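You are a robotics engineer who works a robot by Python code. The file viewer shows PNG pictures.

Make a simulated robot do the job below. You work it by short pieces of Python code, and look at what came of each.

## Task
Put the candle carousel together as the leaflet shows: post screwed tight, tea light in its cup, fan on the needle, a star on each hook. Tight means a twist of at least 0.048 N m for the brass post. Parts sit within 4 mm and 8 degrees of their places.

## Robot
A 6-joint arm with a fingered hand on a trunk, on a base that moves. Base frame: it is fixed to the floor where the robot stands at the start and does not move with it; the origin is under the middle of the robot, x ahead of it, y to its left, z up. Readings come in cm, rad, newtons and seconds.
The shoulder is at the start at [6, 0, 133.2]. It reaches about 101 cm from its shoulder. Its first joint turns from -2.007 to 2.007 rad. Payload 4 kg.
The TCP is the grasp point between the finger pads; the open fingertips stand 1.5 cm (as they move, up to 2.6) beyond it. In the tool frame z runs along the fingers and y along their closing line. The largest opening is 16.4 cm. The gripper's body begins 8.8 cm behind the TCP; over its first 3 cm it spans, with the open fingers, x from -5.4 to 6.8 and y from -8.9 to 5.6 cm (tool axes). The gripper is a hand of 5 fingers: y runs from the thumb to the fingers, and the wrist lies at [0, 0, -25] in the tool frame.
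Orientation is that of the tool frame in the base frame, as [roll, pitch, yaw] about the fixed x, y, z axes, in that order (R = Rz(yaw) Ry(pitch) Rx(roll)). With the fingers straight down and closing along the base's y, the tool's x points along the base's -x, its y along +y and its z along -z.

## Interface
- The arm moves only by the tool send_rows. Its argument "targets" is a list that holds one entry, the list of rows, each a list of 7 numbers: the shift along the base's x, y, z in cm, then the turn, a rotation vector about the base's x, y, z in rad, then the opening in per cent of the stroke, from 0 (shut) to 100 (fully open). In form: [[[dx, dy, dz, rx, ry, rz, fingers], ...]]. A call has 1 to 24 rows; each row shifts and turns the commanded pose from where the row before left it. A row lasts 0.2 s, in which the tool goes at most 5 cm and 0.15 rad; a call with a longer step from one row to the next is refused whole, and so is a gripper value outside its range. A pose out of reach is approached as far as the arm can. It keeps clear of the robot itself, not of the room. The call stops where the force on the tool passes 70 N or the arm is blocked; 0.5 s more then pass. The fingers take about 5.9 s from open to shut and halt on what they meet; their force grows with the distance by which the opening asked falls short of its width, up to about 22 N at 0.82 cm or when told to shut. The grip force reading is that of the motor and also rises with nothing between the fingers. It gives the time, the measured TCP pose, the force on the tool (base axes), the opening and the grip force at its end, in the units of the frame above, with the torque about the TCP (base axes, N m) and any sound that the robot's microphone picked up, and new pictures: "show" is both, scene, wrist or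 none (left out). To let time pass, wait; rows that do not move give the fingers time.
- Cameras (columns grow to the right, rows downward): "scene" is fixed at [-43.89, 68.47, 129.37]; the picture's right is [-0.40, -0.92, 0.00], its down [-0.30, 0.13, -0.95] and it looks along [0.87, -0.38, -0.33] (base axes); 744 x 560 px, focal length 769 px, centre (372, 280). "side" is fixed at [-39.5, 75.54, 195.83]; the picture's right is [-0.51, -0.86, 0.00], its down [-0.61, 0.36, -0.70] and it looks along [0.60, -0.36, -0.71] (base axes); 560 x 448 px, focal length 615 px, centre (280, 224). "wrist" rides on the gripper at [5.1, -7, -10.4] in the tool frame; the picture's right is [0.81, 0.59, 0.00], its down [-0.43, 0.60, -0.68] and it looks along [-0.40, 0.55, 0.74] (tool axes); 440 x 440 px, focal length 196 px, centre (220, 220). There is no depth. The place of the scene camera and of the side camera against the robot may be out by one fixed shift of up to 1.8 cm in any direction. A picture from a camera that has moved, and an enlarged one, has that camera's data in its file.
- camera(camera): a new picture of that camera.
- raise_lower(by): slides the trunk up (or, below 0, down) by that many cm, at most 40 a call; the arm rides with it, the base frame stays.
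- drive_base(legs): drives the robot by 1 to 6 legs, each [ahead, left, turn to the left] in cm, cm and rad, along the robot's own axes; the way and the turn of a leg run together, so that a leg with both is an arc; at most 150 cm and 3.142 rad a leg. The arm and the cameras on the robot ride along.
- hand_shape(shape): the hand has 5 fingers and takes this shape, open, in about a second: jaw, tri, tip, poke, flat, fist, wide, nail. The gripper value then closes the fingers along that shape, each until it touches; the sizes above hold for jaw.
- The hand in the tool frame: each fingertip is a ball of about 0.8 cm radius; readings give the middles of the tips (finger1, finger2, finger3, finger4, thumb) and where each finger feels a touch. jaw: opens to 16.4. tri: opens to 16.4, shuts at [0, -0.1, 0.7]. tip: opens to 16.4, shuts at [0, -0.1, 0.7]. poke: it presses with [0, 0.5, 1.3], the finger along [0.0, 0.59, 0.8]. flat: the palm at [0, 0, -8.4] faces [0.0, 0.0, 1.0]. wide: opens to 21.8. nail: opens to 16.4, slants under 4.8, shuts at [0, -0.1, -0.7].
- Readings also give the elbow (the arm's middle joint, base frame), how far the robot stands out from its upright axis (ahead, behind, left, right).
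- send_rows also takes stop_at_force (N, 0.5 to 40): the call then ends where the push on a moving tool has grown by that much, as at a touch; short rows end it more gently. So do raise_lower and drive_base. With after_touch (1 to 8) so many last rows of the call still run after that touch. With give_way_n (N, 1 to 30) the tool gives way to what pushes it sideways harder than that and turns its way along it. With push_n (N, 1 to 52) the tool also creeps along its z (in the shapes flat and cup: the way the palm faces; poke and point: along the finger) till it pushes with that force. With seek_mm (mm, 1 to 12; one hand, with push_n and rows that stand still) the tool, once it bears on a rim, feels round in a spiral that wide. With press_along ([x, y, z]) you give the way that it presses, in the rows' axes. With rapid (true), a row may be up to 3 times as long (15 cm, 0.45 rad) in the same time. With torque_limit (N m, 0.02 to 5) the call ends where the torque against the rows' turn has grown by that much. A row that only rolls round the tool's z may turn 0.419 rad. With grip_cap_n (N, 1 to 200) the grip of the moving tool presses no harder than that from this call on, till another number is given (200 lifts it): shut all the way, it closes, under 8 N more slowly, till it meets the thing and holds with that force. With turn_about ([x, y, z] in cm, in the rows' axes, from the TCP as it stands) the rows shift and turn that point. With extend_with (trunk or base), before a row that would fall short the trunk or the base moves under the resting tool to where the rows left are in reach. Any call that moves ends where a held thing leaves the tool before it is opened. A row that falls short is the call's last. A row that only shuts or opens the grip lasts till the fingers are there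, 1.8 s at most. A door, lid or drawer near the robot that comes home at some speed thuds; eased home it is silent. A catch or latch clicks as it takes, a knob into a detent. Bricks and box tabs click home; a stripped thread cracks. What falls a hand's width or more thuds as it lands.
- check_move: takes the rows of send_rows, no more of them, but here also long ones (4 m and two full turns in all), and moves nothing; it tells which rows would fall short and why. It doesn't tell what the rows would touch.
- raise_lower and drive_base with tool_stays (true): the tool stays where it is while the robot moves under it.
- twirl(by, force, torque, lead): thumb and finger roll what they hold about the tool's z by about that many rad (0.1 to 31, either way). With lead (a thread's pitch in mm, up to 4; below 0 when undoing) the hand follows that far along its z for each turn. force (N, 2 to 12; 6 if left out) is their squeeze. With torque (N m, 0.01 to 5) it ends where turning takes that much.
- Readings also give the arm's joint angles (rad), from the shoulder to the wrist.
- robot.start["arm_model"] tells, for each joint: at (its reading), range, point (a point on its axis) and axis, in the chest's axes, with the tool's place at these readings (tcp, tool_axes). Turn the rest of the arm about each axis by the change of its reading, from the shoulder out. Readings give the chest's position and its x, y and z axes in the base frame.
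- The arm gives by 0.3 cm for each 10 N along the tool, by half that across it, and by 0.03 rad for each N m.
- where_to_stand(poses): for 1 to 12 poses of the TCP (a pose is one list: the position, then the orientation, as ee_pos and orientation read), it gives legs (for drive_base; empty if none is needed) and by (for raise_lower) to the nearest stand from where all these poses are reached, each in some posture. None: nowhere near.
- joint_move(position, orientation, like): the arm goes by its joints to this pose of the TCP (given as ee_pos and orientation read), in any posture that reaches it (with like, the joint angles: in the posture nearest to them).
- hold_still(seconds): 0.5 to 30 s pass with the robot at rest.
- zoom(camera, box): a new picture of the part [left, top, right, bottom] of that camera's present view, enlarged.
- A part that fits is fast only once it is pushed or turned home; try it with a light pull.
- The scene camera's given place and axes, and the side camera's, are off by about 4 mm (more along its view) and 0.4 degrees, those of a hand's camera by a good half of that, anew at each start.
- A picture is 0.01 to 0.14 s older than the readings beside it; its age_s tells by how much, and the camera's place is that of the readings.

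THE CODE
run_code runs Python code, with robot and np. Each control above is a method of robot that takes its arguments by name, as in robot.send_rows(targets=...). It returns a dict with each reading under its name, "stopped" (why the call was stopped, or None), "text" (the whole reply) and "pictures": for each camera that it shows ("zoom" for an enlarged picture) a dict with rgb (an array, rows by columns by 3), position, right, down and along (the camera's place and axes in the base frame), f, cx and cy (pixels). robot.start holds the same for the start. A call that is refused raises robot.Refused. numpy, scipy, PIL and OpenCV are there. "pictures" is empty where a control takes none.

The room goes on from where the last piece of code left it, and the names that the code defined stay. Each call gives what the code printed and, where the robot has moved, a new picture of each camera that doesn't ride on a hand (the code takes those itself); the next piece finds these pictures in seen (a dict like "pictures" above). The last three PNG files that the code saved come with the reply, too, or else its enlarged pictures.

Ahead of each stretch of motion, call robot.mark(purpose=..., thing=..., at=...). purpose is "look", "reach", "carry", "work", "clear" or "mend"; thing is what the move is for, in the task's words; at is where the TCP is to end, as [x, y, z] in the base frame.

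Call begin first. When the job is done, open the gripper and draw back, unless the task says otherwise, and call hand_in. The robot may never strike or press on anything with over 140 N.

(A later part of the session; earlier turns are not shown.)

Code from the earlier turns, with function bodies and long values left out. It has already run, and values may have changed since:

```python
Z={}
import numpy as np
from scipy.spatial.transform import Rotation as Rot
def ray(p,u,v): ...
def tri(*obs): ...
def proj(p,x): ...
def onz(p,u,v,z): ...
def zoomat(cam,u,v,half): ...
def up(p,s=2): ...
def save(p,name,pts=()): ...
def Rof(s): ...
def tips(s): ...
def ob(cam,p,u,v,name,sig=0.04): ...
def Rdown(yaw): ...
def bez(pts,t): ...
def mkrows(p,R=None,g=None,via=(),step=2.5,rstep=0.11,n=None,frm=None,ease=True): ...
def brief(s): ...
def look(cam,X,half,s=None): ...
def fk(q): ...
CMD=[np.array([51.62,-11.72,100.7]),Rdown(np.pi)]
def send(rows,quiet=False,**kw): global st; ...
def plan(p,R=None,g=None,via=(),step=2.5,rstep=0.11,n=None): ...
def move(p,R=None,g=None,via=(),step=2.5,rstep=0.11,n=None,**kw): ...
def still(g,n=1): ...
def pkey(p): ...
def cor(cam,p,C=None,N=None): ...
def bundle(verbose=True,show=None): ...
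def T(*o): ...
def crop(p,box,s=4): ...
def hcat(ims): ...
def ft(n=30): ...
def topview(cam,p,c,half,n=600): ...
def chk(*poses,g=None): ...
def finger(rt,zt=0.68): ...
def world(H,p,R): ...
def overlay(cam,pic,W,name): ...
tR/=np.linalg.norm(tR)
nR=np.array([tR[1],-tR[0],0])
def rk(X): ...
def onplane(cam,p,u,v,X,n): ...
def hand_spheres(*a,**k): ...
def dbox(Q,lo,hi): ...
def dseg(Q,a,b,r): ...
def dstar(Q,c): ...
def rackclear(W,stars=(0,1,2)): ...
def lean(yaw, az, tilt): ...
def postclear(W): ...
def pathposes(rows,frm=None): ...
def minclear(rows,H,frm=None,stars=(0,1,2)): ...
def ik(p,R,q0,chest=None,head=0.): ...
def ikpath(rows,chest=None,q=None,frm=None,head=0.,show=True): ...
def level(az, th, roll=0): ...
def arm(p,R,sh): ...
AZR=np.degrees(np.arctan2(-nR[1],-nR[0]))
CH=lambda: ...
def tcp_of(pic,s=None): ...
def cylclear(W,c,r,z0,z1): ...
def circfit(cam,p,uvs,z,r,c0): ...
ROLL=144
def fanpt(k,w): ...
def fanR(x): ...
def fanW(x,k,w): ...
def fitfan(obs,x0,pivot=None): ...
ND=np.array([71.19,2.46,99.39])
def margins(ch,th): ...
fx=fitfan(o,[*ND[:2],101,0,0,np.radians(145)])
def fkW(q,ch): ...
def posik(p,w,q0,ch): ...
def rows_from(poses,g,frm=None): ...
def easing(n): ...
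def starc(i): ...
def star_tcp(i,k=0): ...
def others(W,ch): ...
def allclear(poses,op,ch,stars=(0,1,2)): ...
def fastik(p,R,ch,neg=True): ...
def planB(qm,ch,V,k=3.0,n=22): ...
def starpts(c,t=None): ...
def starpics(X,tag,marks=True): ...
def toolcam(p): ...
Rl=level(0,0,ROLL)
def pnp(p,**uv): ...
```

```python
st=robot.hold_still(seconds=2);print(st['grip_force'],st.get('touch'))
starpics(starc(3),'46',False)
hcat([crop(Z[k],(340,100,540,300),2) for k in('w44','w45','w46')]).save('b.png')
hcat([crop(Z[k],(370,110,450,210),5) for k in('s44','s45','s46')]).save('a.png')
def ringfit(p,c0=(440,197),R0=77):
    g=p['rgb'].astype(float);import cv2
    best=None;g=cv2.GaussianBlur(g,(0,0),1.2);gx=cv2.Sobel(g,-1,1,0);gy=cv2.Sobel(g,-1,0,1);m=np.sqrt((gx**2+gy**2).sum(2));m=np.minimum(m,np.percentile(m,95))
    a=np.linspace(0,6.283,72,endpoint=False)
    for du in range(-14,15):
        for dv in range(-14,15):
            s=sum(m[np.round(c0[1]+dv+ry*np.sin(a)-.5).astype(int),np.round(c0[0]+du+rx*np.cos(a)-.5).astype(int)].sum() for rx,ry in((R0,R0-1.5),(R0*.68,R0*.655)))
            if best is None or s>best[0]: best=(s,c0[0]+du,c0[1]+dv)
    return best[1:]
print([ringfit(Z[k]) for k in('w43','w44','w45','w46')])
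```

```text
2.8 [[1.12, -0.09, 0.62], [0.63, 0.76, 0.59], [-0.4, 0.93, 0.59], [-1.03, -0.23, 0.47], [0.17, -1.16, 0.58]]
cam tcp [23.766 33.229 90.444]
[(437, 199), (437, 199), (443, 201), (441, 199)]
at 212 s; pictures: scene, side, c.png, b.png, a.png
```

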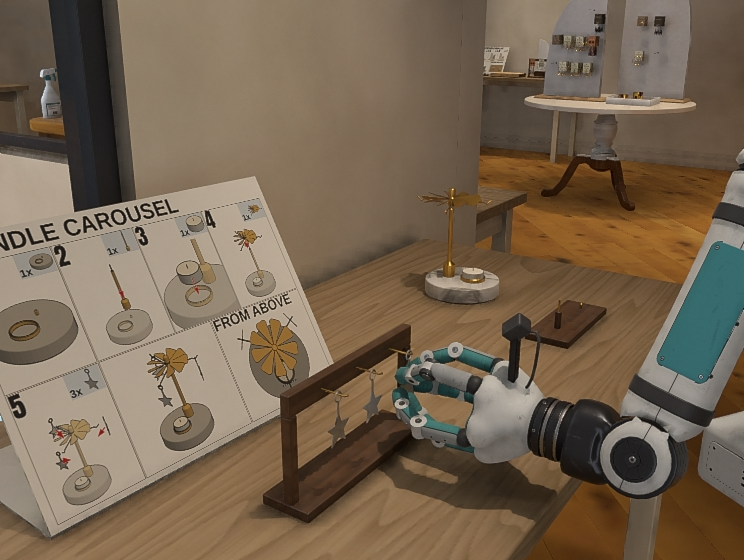

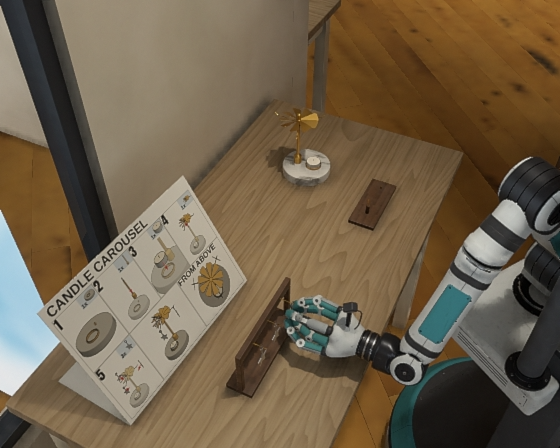

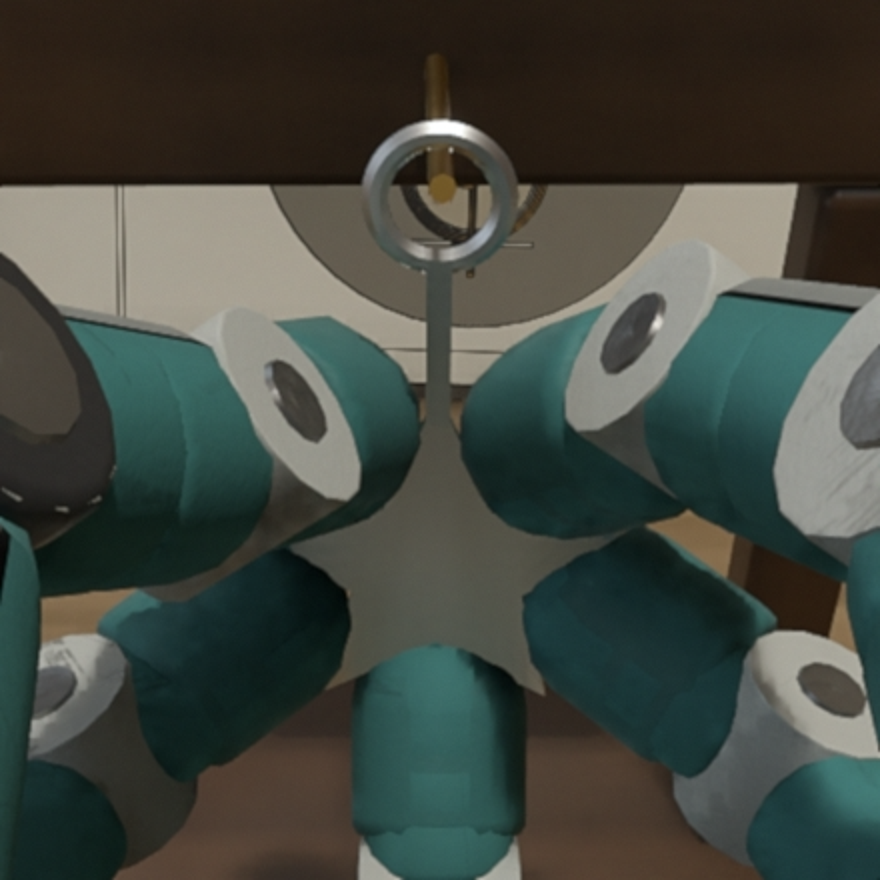

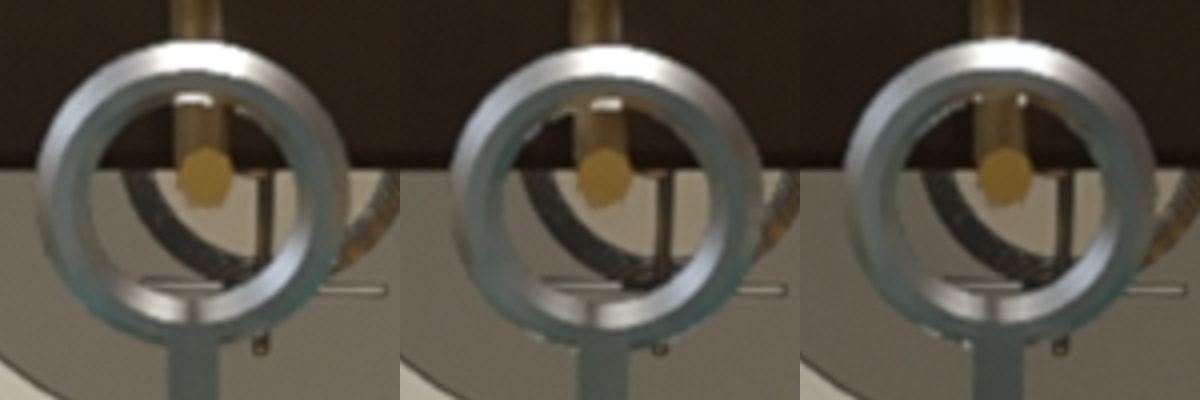

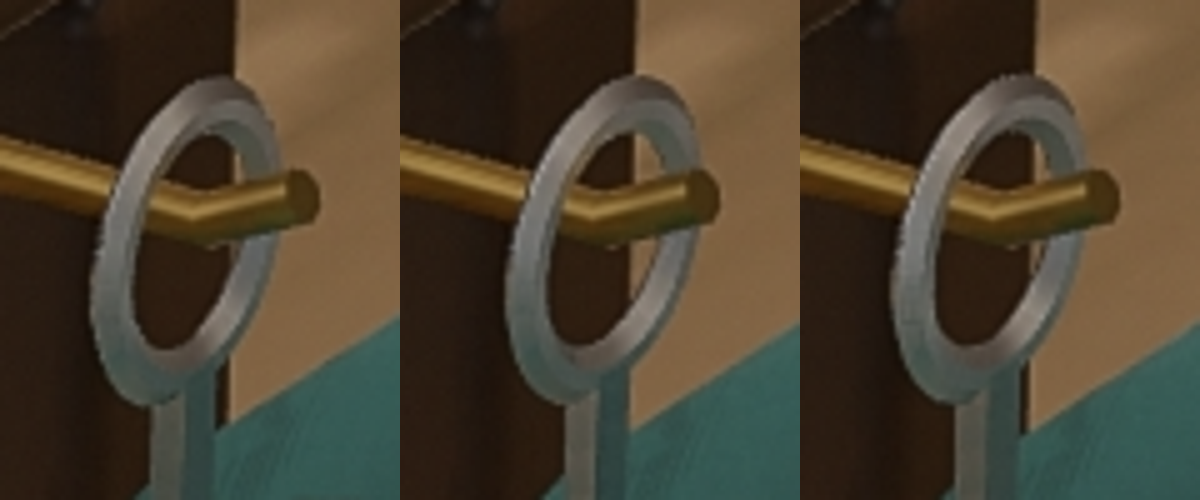

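```python
st=robot.hold_still(seconds=3);print(st['grip_force'],st.get('touch'),st['fingertips'])
starpics(starc(3),'47',False)
hcat([crop(Z[k],(340,100,540,300),2) for k in('w45','w46','w47')]).save('b.png')
hcat([crop(Z[k],(370,110,450,210),5) for k in('s45','s46','s47')]).save('a.png')
print([ringfit(Z[k]) for k in('w45','w46','w47')])
```

```text
2.6 [[1.07, -0.14, 0.62], [0.61, 0.88, 0.48], [-0.46, 0.84, 0.51], [-1.03, -0.22, 0.49], [0.24, -1.17, 0.53]] [[1.63, -0.45, 0.58], [0.98, 1.32, 0.55], [-1.01, 1.31, 0.51], [-1.77, -0.63, 0.49], [0.05, -1.81, 0.46]]
cam tcp [23.766 33.229 90.444]
[(443, 201), (441, 199), (441, 199)]
at 215 s; pictures: scene, side, c.png, b.png, a.png
```

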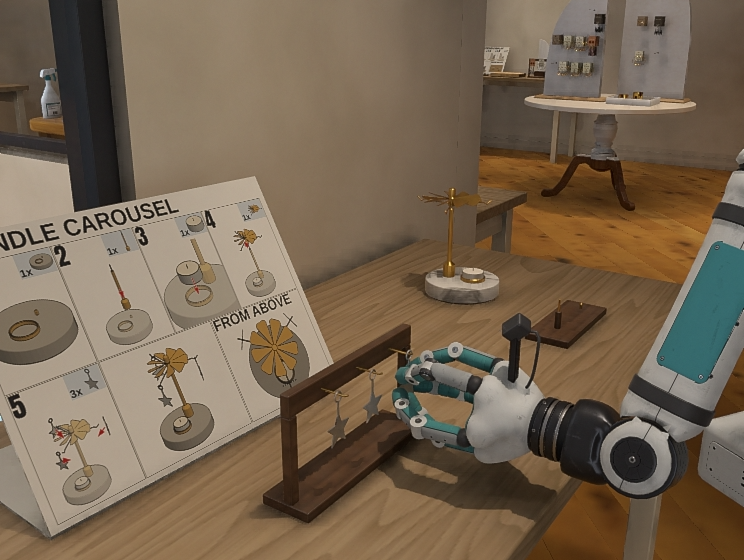

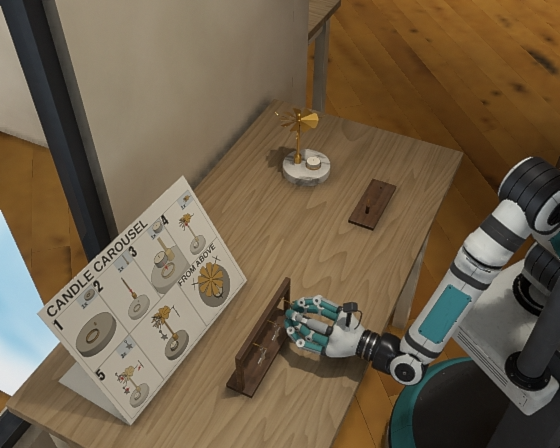

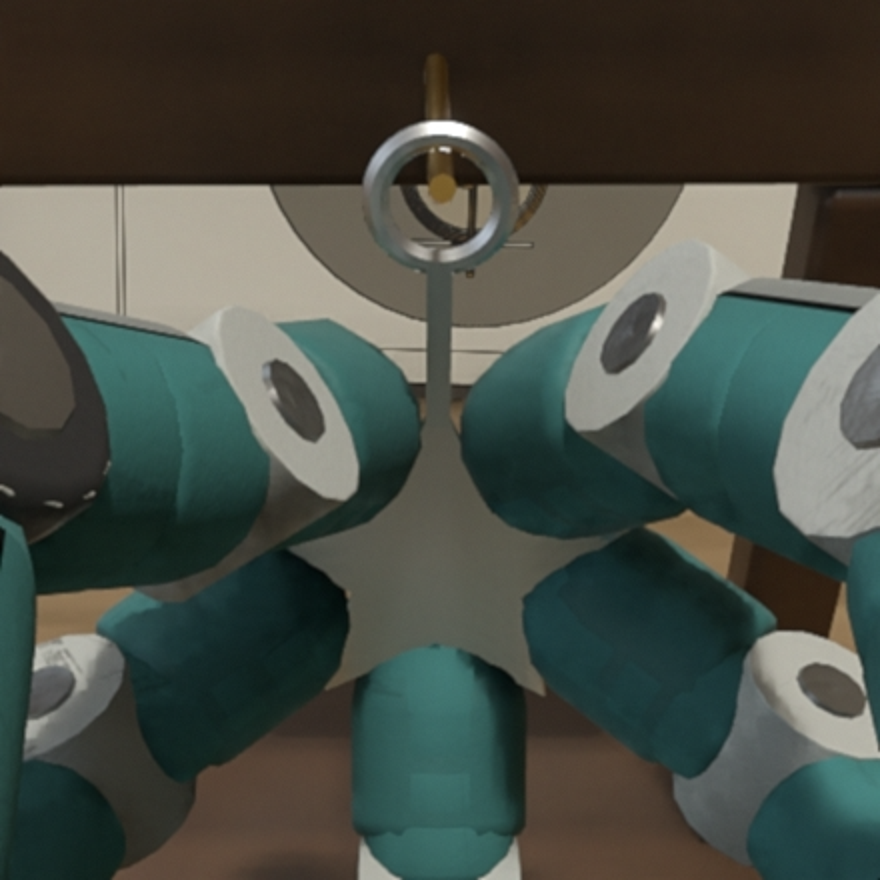

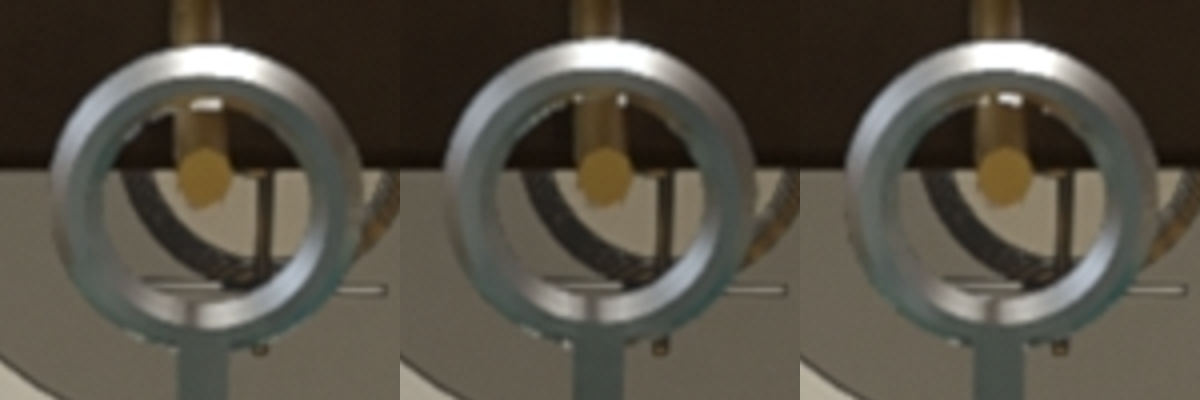

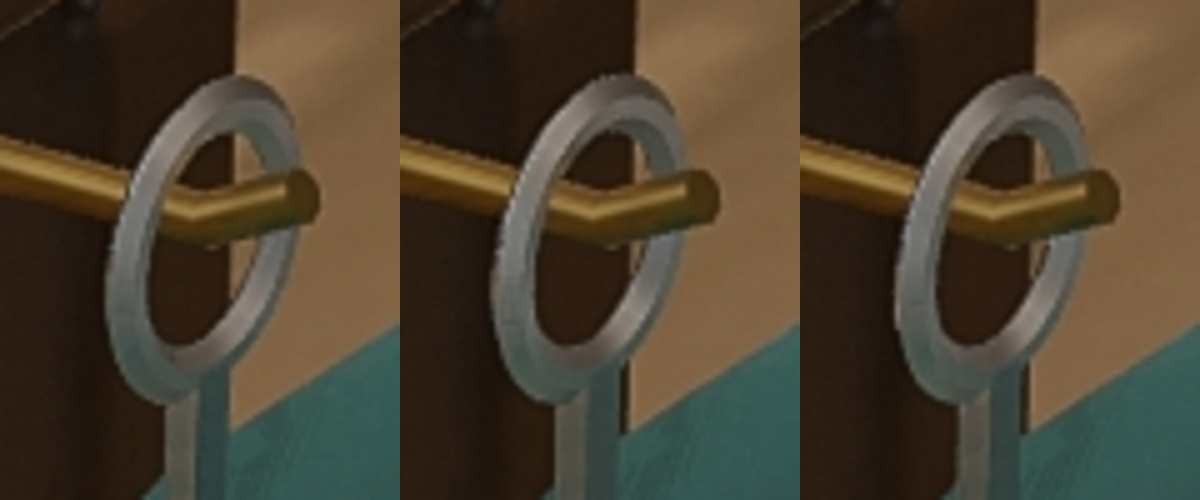

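```python
RING=Rl.T@np.array([.55,0,3.70])
def tcp_for(ring,R): return np.array(ring)-R@RING
def hookdir(k): d=fanW(fx,k,'t')-fanW(fx,k,'v');d[2]=0;return d/np.linalg.norm(d)
def sweep(p0,a0,p1,a1,n,lead=1.8,thm=0,bulge=(0,0,0)):
    # a = (azimuth, pitch, roll); the wrist goes nearly straight, the azimuth leads (lead>1) or lags (<1)
    a0=np.array(a0,float);a1=np.array(a1,float);w0=p0-level(*a0)[:,2]*25;w1=p1-level(*a1)[:,2]*25
    def at(s):
        f=1-(1-s)**lead if lead>=1 else s**(1/lead)
        sw=s if lead==1 else (s**1.25 if lead>1 else 1-(1-s)**1.25)
        a=a0+(a1-a0)*np.array([f,f,s]);a[1]+=thm*np.sin(np.pi*f)
        R=level(*a);p=w0+(w1-w0)*sw+R[:,2]*25;p[2]=p0[2]+(p1[2]-p0[2])*f;return p+np.array(bulge)*np.sin(np.pi*s),R
    ss=np.linspace(0,1,200);Q=[at(s) for s in ss]
    L=np.r_[0,np.cumsum([np.linalg.norm(b[0]-a[0])+12*np.linalg.norm(Rot.from_matrix(b[1]@a[1].T).as_rotvec()) for a,b in zip(Q[:-1],Q[1:])])]
    w=np.ones(n);w[[0,-1]]=.25;w[[1,-2]]=.55;w[[2,-3]]=.85
    return [at(s) for s in np.interp(np.cumsum(w)/w.sum()*L[-1],L,ss)]
GS=9.5
r1=[[*(nR[:2]*.2),.11,0,0,0,GS],[*(nR[:2]*.35),.16,0,0,0,GS],[*(nR[:2]*.7),.15,0,0,0,GS]]
p1=pathposes(r1)[-1][0]
aH=(-33,8,ROLL);Rh=level(*aH)
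ringH=fanW(fx,0,'t')+hookdir(0)*1.5+[0,0,.1]
ps=sweep(p1,(AZR,0,ROLL),tcp_for(ringH,Rh),aH,21,lead=1.5,thm=6)
rows=r1+rows_from(ps,GS,(p1,CMD[1]))
q,m=ikpath(rows,CH(),show=True);cl=allclear(ps,2.2,CH(),(0,1));print(cl,max(np.linalg.norm(r[:3]) for r in rows),max(np.linalg.norm(r[3:6]) for r in rows))
print([round(float(np.linalg.norm((p+R@RING-ND)[:2])),1) for p,R in ps[-6:]])
print(robot.check_move(targets=[rows])['text'])
Z['s48']=look('scene',ND+[0,0,1.5],62);save(cor('scene',Z['s48']),'a.png',[fanW(fx,k,w) for k in range(3) for w in'tv'])
```

```text
1 [23.671 32.929 90.578] [-1.579  0.457  2.231  1.062 -1.337  2.122] 0.0 0.08
2 [23.376 32.742 90.738] [-1.587  0.45   2.237  1.069 -1.34   2.119] 0.0 0.07
3 [22.784 32.368 90.888] [-1.602  0.44   2.249  1.083 -1.346  2.117] 0.0 0.07
4 [23.199 31.957 90.962] [-1.598  0.433  2.25   1.103 -1.342  2.107] 0.0 0.07
5 [24.193 31.093 91.116] [-1.586  0.418  2.251  1.14  -1.332  2.087] 0.0 0.08
6 [25.781 29.773 91.347] [-1.563  0.396  2.251  1.192 -1.318  2.056] 0.0 0.1
7 [27.674 28.211 91.613] [-1.532  0.374  2.249  1.249 -1.304  2.022] 0.0 0.11
8 [29.576 26.631 91.876] [-1.498  0.354  2.244  1.301 -1.292  1.989] 0.0 0.12
9 [31.482 25.037 92.139] [-1.461  0.339  2.237  1.349 -1.284  1.958] 0.0 0.13
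10 [33.399 23.435 92.401] [-1.421  0.327  2.226  1.392 -1.28   1.929] 0.0 0.13
11 [35.331 21.836 92.663] [-1.378  0.32   2.212  1.432 -1.279  1.902] 0.0 0.13
12 [37.287 20.248 92.924] [-1.334  0.318  2.194  1.466 -1.282  1.878] 0.0 0.13
13 [39.275 18.683 93.184] [-1.288  0.322  2.172  1.496 -1.288  1.856] 0.0 0.13
14 [41.306 17.153 93.441] [-1.24   0.331  2.145  1.52  -1.297  1.836] 0.0 0.12
15 [43.39  15.672 93.695] [-1.191  0.345  2.113  1.541 -1.307  1.817] 0.0 0.11
16 [45.539 14.256 93.943] [-1.141  0.366  2.075  1.556 -1.32   1.799] 0.0 0.09
17 [47.769 12.922 94.184] [-1.091  0.392  2.031  1.569 -1.333  1.78 ] 0.0 0.08
18 [50.098 11.695 94.413] [-1.041  0.423  1.978  1.577 -1.345  1.76 ] 0.0 0.07
19 [52.547 10.602 94.627] [-0.992  0.461  1.918  1.583 -1.357  1.737] 0.0 0.06
20 [55.139  9.677 94.819] [-0.944  0.504  1.848  1.585 -1.365  1.711] 0.0 0.05
21 [57.899  8.963 94.982] [-0.897  0.552  1.768  1.585 -1.368  1.68 ] 0.0 0.05
22 [60.4    8.567 95.086] [-0.86   0.597  1.693  1.581 -1.365  1.649] 0.0 0.05
23 [62.113  8.453 95.13 ] [-0.837  0.628  1.64   1.577 -1.358  1.627] 0.0 0.06
24 [62.929  8.462 95.14 ] [-0.827  0.642  1.615  1.574 -1.352  1.617] 0.0 0.06
{'bar': 1.02, 'up': 0.93, 'foot': 4.22, 'pins': 0.36, 'stars': 2.57, 'table': 2.6, 'leaf': 12.1, 'box': 14.3, 'peg': 10.8, 'fan': 1.02, 'base': 5.34} 2.8550655395490927 0.07638412740685503
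[19.2, 16.5, 13.7, 11.3, 9.8, 9.2]
every row is in reach
fingertips at the last pose, as now bent (base frame): [[63.1, 7.2, 96.2], [62.5, 6.9, 94.4], [63.3, 8.4, 93.3], [64.3, 9.7, 94.4], [64.2, 9.0, 96.3]]
at 215 s; pictures: scene, side, a.png
```

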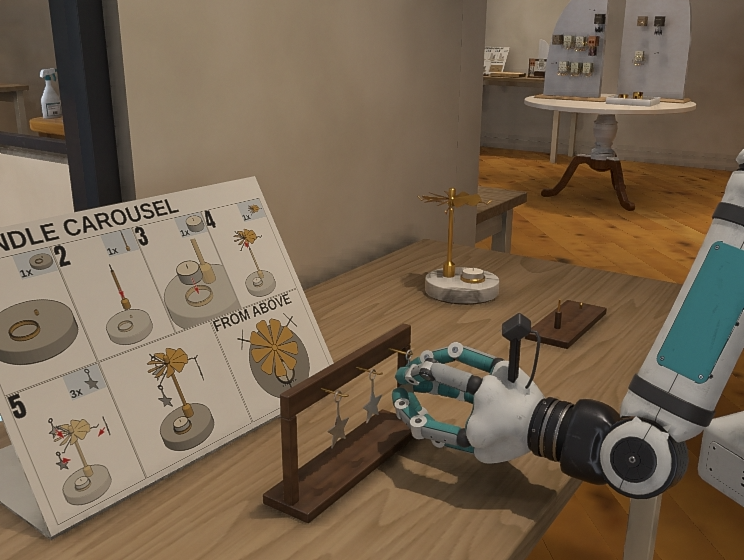

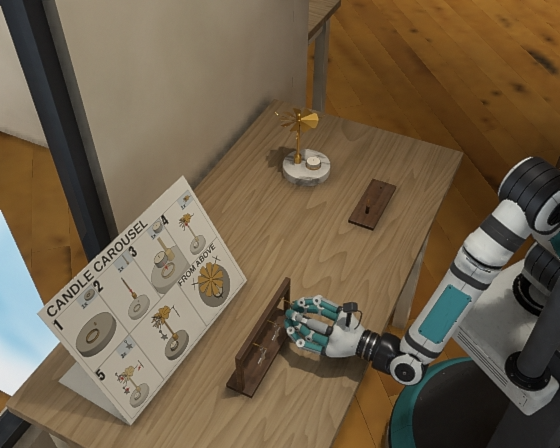

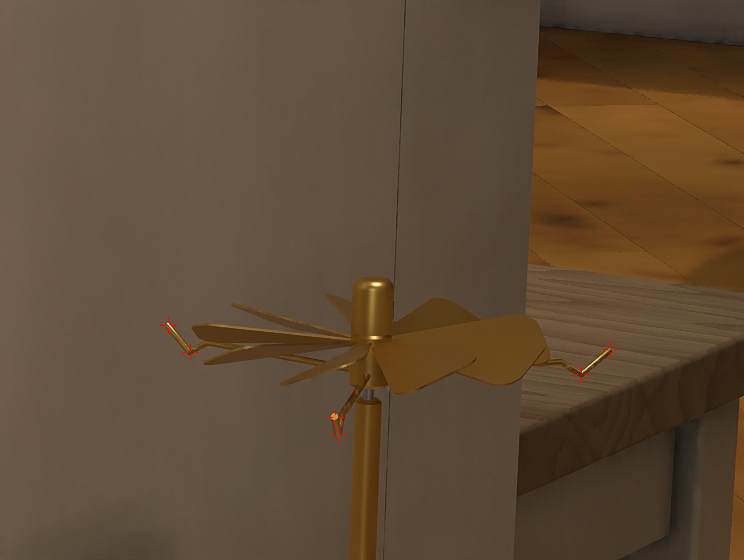

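```python
def unthread(steps):
    p=CMD[0].copy();ps=[]
    for o,u,t,th in steps: p=p+nR*o+tR*t+[0,0,u];ps.append((p,level(AZR,th,ROLL)))
    return ps
p1s=unthread([(.2,.11,0,0),(.4,.16,0,0),(.8,.12,0,0.5),(1.1,.05,.3,2)])
aH=(-32,8,ROLL);Rh=level(*aH)
ps=sweep(p1s[-1][0],(AZR,2,ROLL),tcp_for(ringH,Rh),aH,20,lead=1.5,thm=5)
rows=rows_from(p1s+ps,GS)
q,m=ikpath(rows,CH(),show=False);cl=allclear(ps,2.2,CH(),(0,1));print(m,cl)
ck=robot.check_move(targets=[rows])['text'];print(ck)
def hookpics(k,tag):
    X=fanW(fx,k,'t');m=[fanW(fx,j,w) for j in range(3) for w in'tv']+[fx[:3]]
    Z['s'+tag]=look('scene',(X+ND)/2-[0,0,1],62);save(cor('scene',Z['s'+tag]),'a.png')
    Z['d'+tag]=look('side',(X+ND)/2-[0,0,1],47);save(cor('side',Z['d'+tag]),'b.png')
    Z['w'+tag]=up(robot.zoom(camera='wrist',box=[162,75,282,195])['pictures']['zoom']);save(cor('wrist',Z['w'+tag]),'c.png',m);print('cam tcp',tcp_of(Z['w'+tag]),'pred',[proj(cor('wrist',Z['w'+tag]),fanW(fx,k,w)) for w in('t','v','top')])
if ck.startswith('every') and min(cl.values())>.9:
    send(rows);hookpics(0,'49')
```

```text
0.057399846164138735 {'bar': 2.17, 'up': 2.06, 'foot': 4.98, 'pins': 1.38, 'stars': 3.72, 'table': 2.77, 'leaf': 12.5, 'box': 13.7, 'peg': 10.6, 'fan': 1.01, 'base': 5.33}
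every row is in reach
fingertips at the last pose, as now bent (base frame): [[63.1, 7.2, 96.2], [62.6, 6.9, 94.5], [63.3, 8.4, 93.3], [64.3, 9.7, 94.4], [64.2, 9.0, 96.4]]
time_s: 220.4
ee_pos: [62.86, 8.59, 95.06]
orientation: [-1.745, -0.622, -2.029]
contact_force: [0.1, -0.6, 0.1]
wrist_torque: [0.01, -0.01, 0.0]
opening: 2.4
grip_force: 2.4
shape: jaw
fingertips: [[1.63, -0.45, 0.58], [0.98, 1.32, 0.55], [-1.01, 1.31, 0.51], [-1.8, -0.45, 0.5], [0.05, -1.81, 0.46]]
touch: [[1.08, -0.09, 0.57], [0.55, 0.85, 0.47], [-0.5, 0.97, 0.49], [-1.15, -0.09, 0.45], [0.23, -1.08, 0.56]]
joint angles: [-0.829, 0.632, 0.0, 1.635, 1.566, -1.342, 1.627]
elbow: [19.16, -3.33, 121.62]
joints allow a turn about the tool's z of: [1.396, -4.538]
trunk travel left (down, up): [-48.0, 51.0]
robot x, y, heading: [-2.83, -20.76, -0.002]
stands out: [68.3, 32.0, 49.3, 30.8]
chest position: [-2.89, -20.64, 95.48]
chest axes: [[1.0, 0.0, -0.0012], [0.0, 1.0, -0.0024], [0.0012, 0.0024, 1.0]]
CMD [62.92   8.447 95.14 ] fk [65.682 29.232 -0.26 ]
cam tcp [62.76   8.649 95.061] pred [array([460.54 , 454.804]), array([463.866, 480.258]), array([ 507.137, -123.896])]
at 220 s; pictures: scene, side, a.png, b.png, c.png
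```

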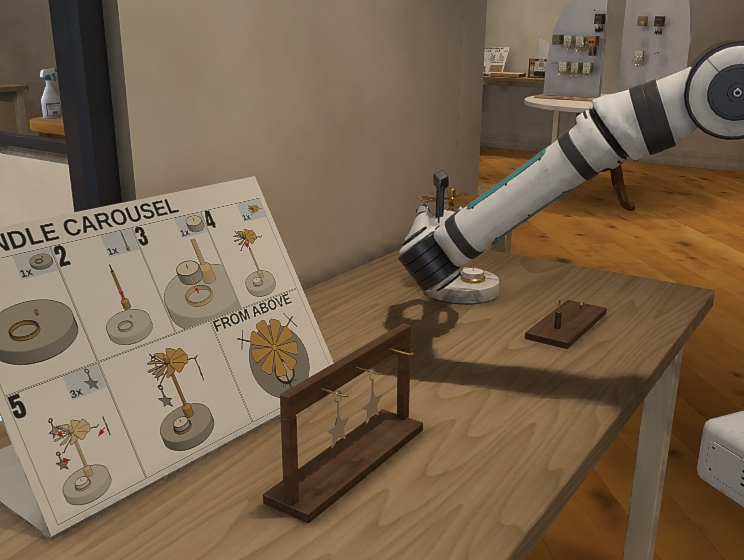

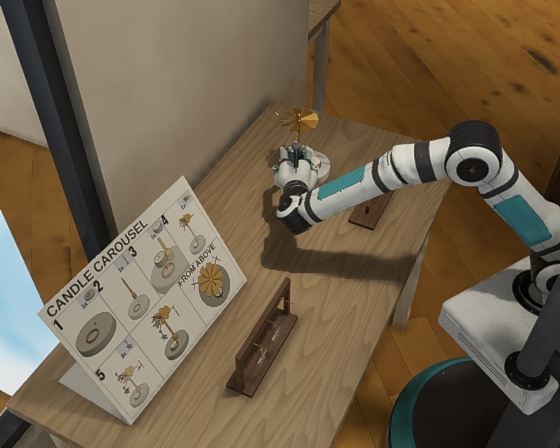

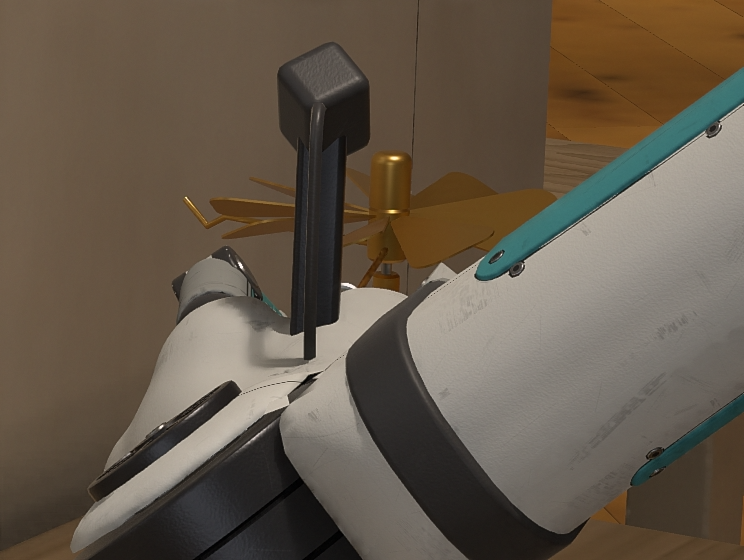

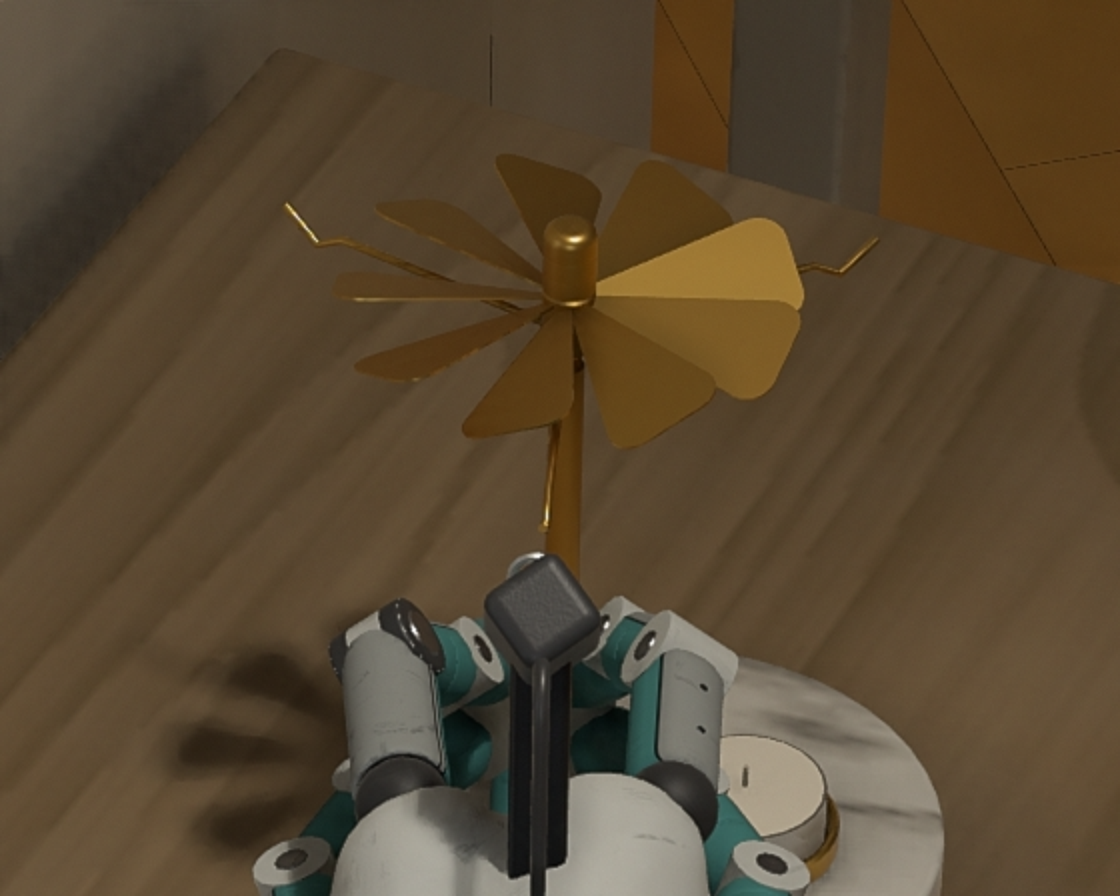

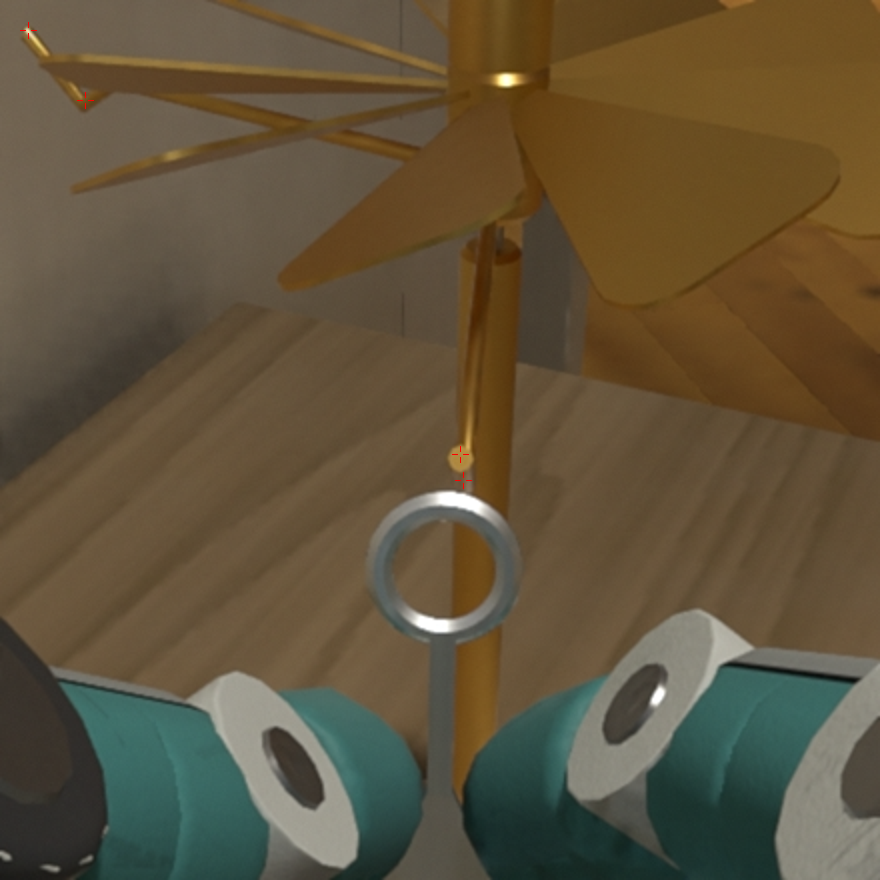

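```python
def ring_w(p,u,v,fwd=.55):
    R=Rof(st);return onplane('wrist',p,u,v,tcp_of(p)+R[:,2]*fwd,R[:,2])
def near_ray(cam,p,u,v,X):
    o,d=ray(cor(cam,p),u,v);return o+d*((X-o)@d)
rg=ring_w(Z['w49'],444,567);tp=near_ray('wrist',Z['w49'],460,458,fanW(fx,0,'t'));seg=fanW(fx,0,'t')-fanW(fx,0,'v');L=np.linalg.norm(seg);seg/=L
d=tp+seg*.45-rg;print(rg,tp,fanW(fx,0,'t'),d,seg,L)
send([[*(d*k),0,0,0,GS] for k in(.35,.4,.25)]);hookpics(0,'50')
```

```text
[63.644  8.055 98.636] [65.02   7.007 98.605] [65.027  6.997 98.627] [ 1.093 -0.841  0.251] [-0.627  0.461  0.628] 1.1261438629233806
time_s: 221.5
ee_pos: [63.95, 7.67, 95.23]
orientation: [-1.744, -0.624, -2.032]
contact_force: [0.2, 0.1, 0.2]
wrist_torque: [-0.01, 0.0, 0.0]
opening: 2.4
grip_force: 2.7
shape: jaw
fingertips: [[1.63, -0.45, 0.58], [0.98, 1.32, 0.55], [-1.01, 1.31, 0.51], [-1.8, -0.45, 0.5], [0.05, -1.81, 0.46]]
touch: [[1.14, -0.11, 0.61], [0.61, 0.82, 0.53], [-0.49, 0.88, 0.56], [-1.23, -0.25, 0.42], [0.18, -1.07, 0.53]]
joint angles: [-0.805, 0.632, 0.0, 1.628, 1.552, -1.325, 1.621]
elbow: [19.5, -3.68, 121.65]
joints allow a turn about the tool's z of: [1.396, -4.538]
trunk travel left (down, up): [-48.0, 51.0]
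robot x, y, heading: [-2.83, -20.76, -0.002]
stands out: [69.5, 32.0, 48.4, 30.8]
chest position: [-2.88, -20.64, 95.48]
chest axes: [[1.0, 0.0001, -0.0013], [-0.0001, 1.0, -0.0023], [0.0013, 0.0023, 1.0]]
CMD [64.013  7.606 95.391] fk [66.789 28.379  0.006]
cam tcp [63.927  7.799 95.22 ] pred [array([455.219, 564.039]), array([459.155, 581.53 ]), array([505.006, -68.956])]
at 221 s; pictures: scene, side, a.png, b.png, c.png
```

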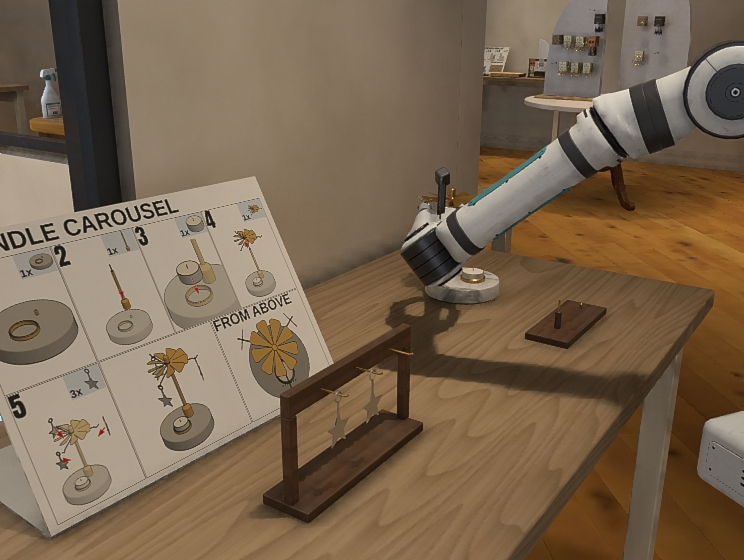

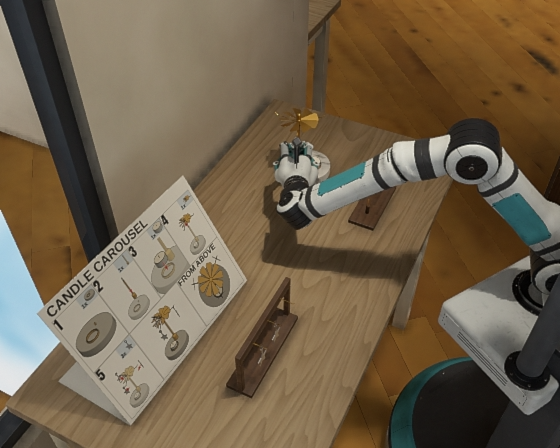

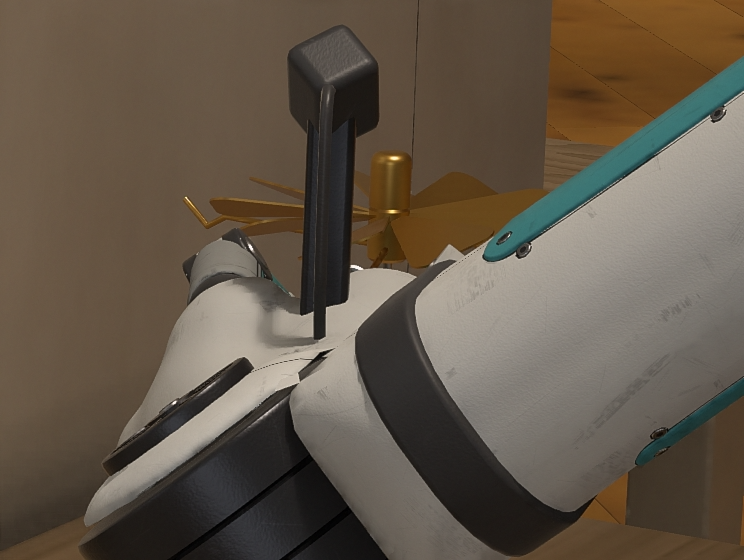

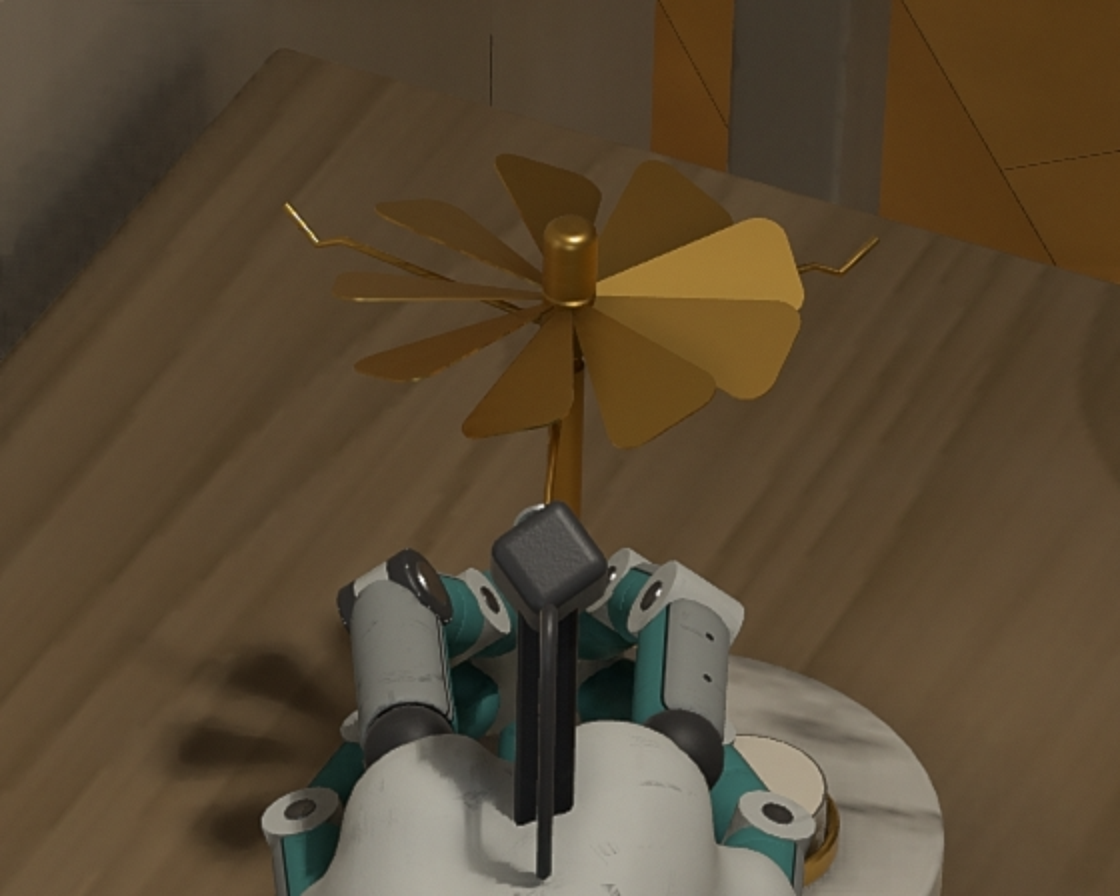

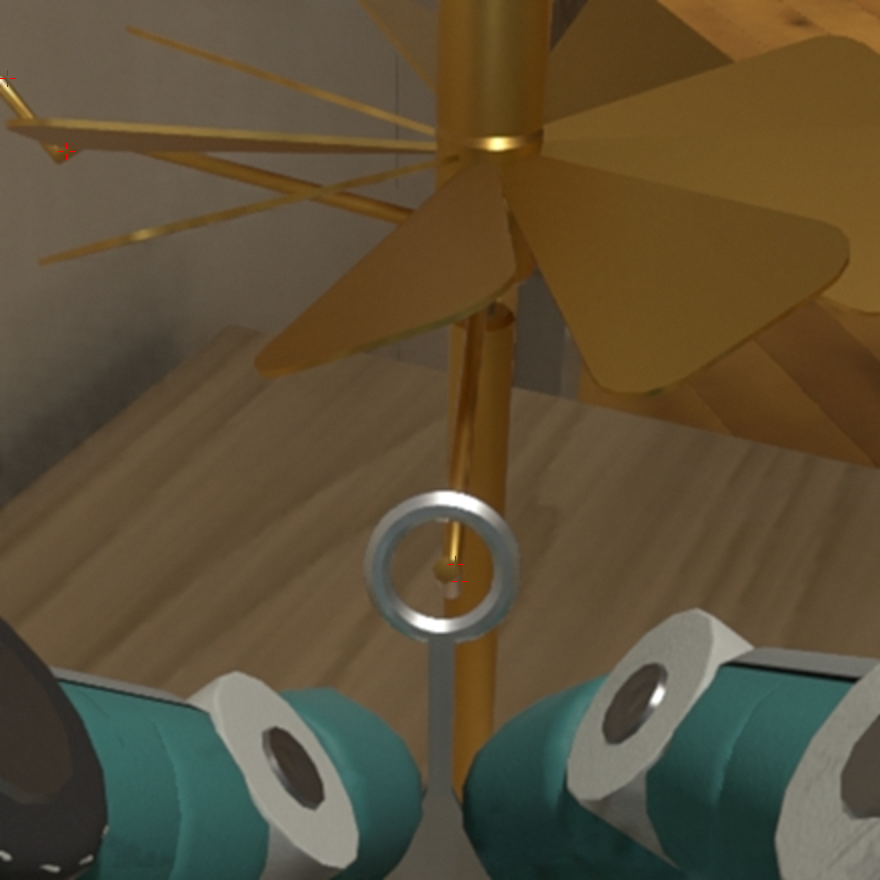

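```python
rg=ring_w(Z['w50'],442,566);tp=near_ray('wrist',Z['w50'],445,570,fanW(fx,0,'t'))
d=tp-seg*(L-.05)-rg;print(d)
send([[*(d*k),0,0,0,GS] for k in(.2,.25,.25,.2,.1)]);hookpics(0,'51')
```

```text
[ 0.893 -0.668 -0.881]
time_s: 222.9
ee_pos: [65.08, 6.9, 94.37]
orientation: [-1.745, -0.622, -2.033]
contact_force: [-0.1, -0.1, -0.4]
wrist_torque: [0.0, 0.01, 0.01]
opening: 2.44
grip_force: 2.9
shape: jaw
fingertips: [[1.55, -0.46, 0.4], [0.98, 1.32, 0.55], [-1.0, 1.35, 0.44], [-1.8, -0.45, 0.5], [0.05, -1.81, 0.46]]
touch: [[1.01, -0.19, 0.47], [0.64, 0.94, 0.47], [-0.54, 1.03, 0.56], [-1.08, -0.25, 0.51], [0.21, -1.18, 0.52]]
joint angles: [-0.784, 0.651, 0.0, 1.621, 1.534, -1.309, 1.635]
elbow: [20.29, -3.82, 121.03]
joints allow a turn about the tool's z of: [1.222, -4.538]
trunk travel left (down, up): [-48.0, 51.0]
robot x, y, heading: [-2.83, -20.76, -0.002]
stands out: [70.5, 32.0, 47.7, 30.8]
chest position: [-2.88, -20.65, 95.48]
chest axes: [[1.0, 0.0001, -0.0013], [-0.0001, 1.0, -0.0023], [0.0013, 0.0023, 1.0]]
CMD [64.906  6.938 94.51 ] fk [67.823 27.704 -0.835]
cam tcp [64.841  7.068 94.441] pred [array([444.07 , 557.659]), array([449.881, 577.857]), array([ 502.589, -138.384])]
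at 223 s; pictures: scene, side, a.png, b.png, c.png
```

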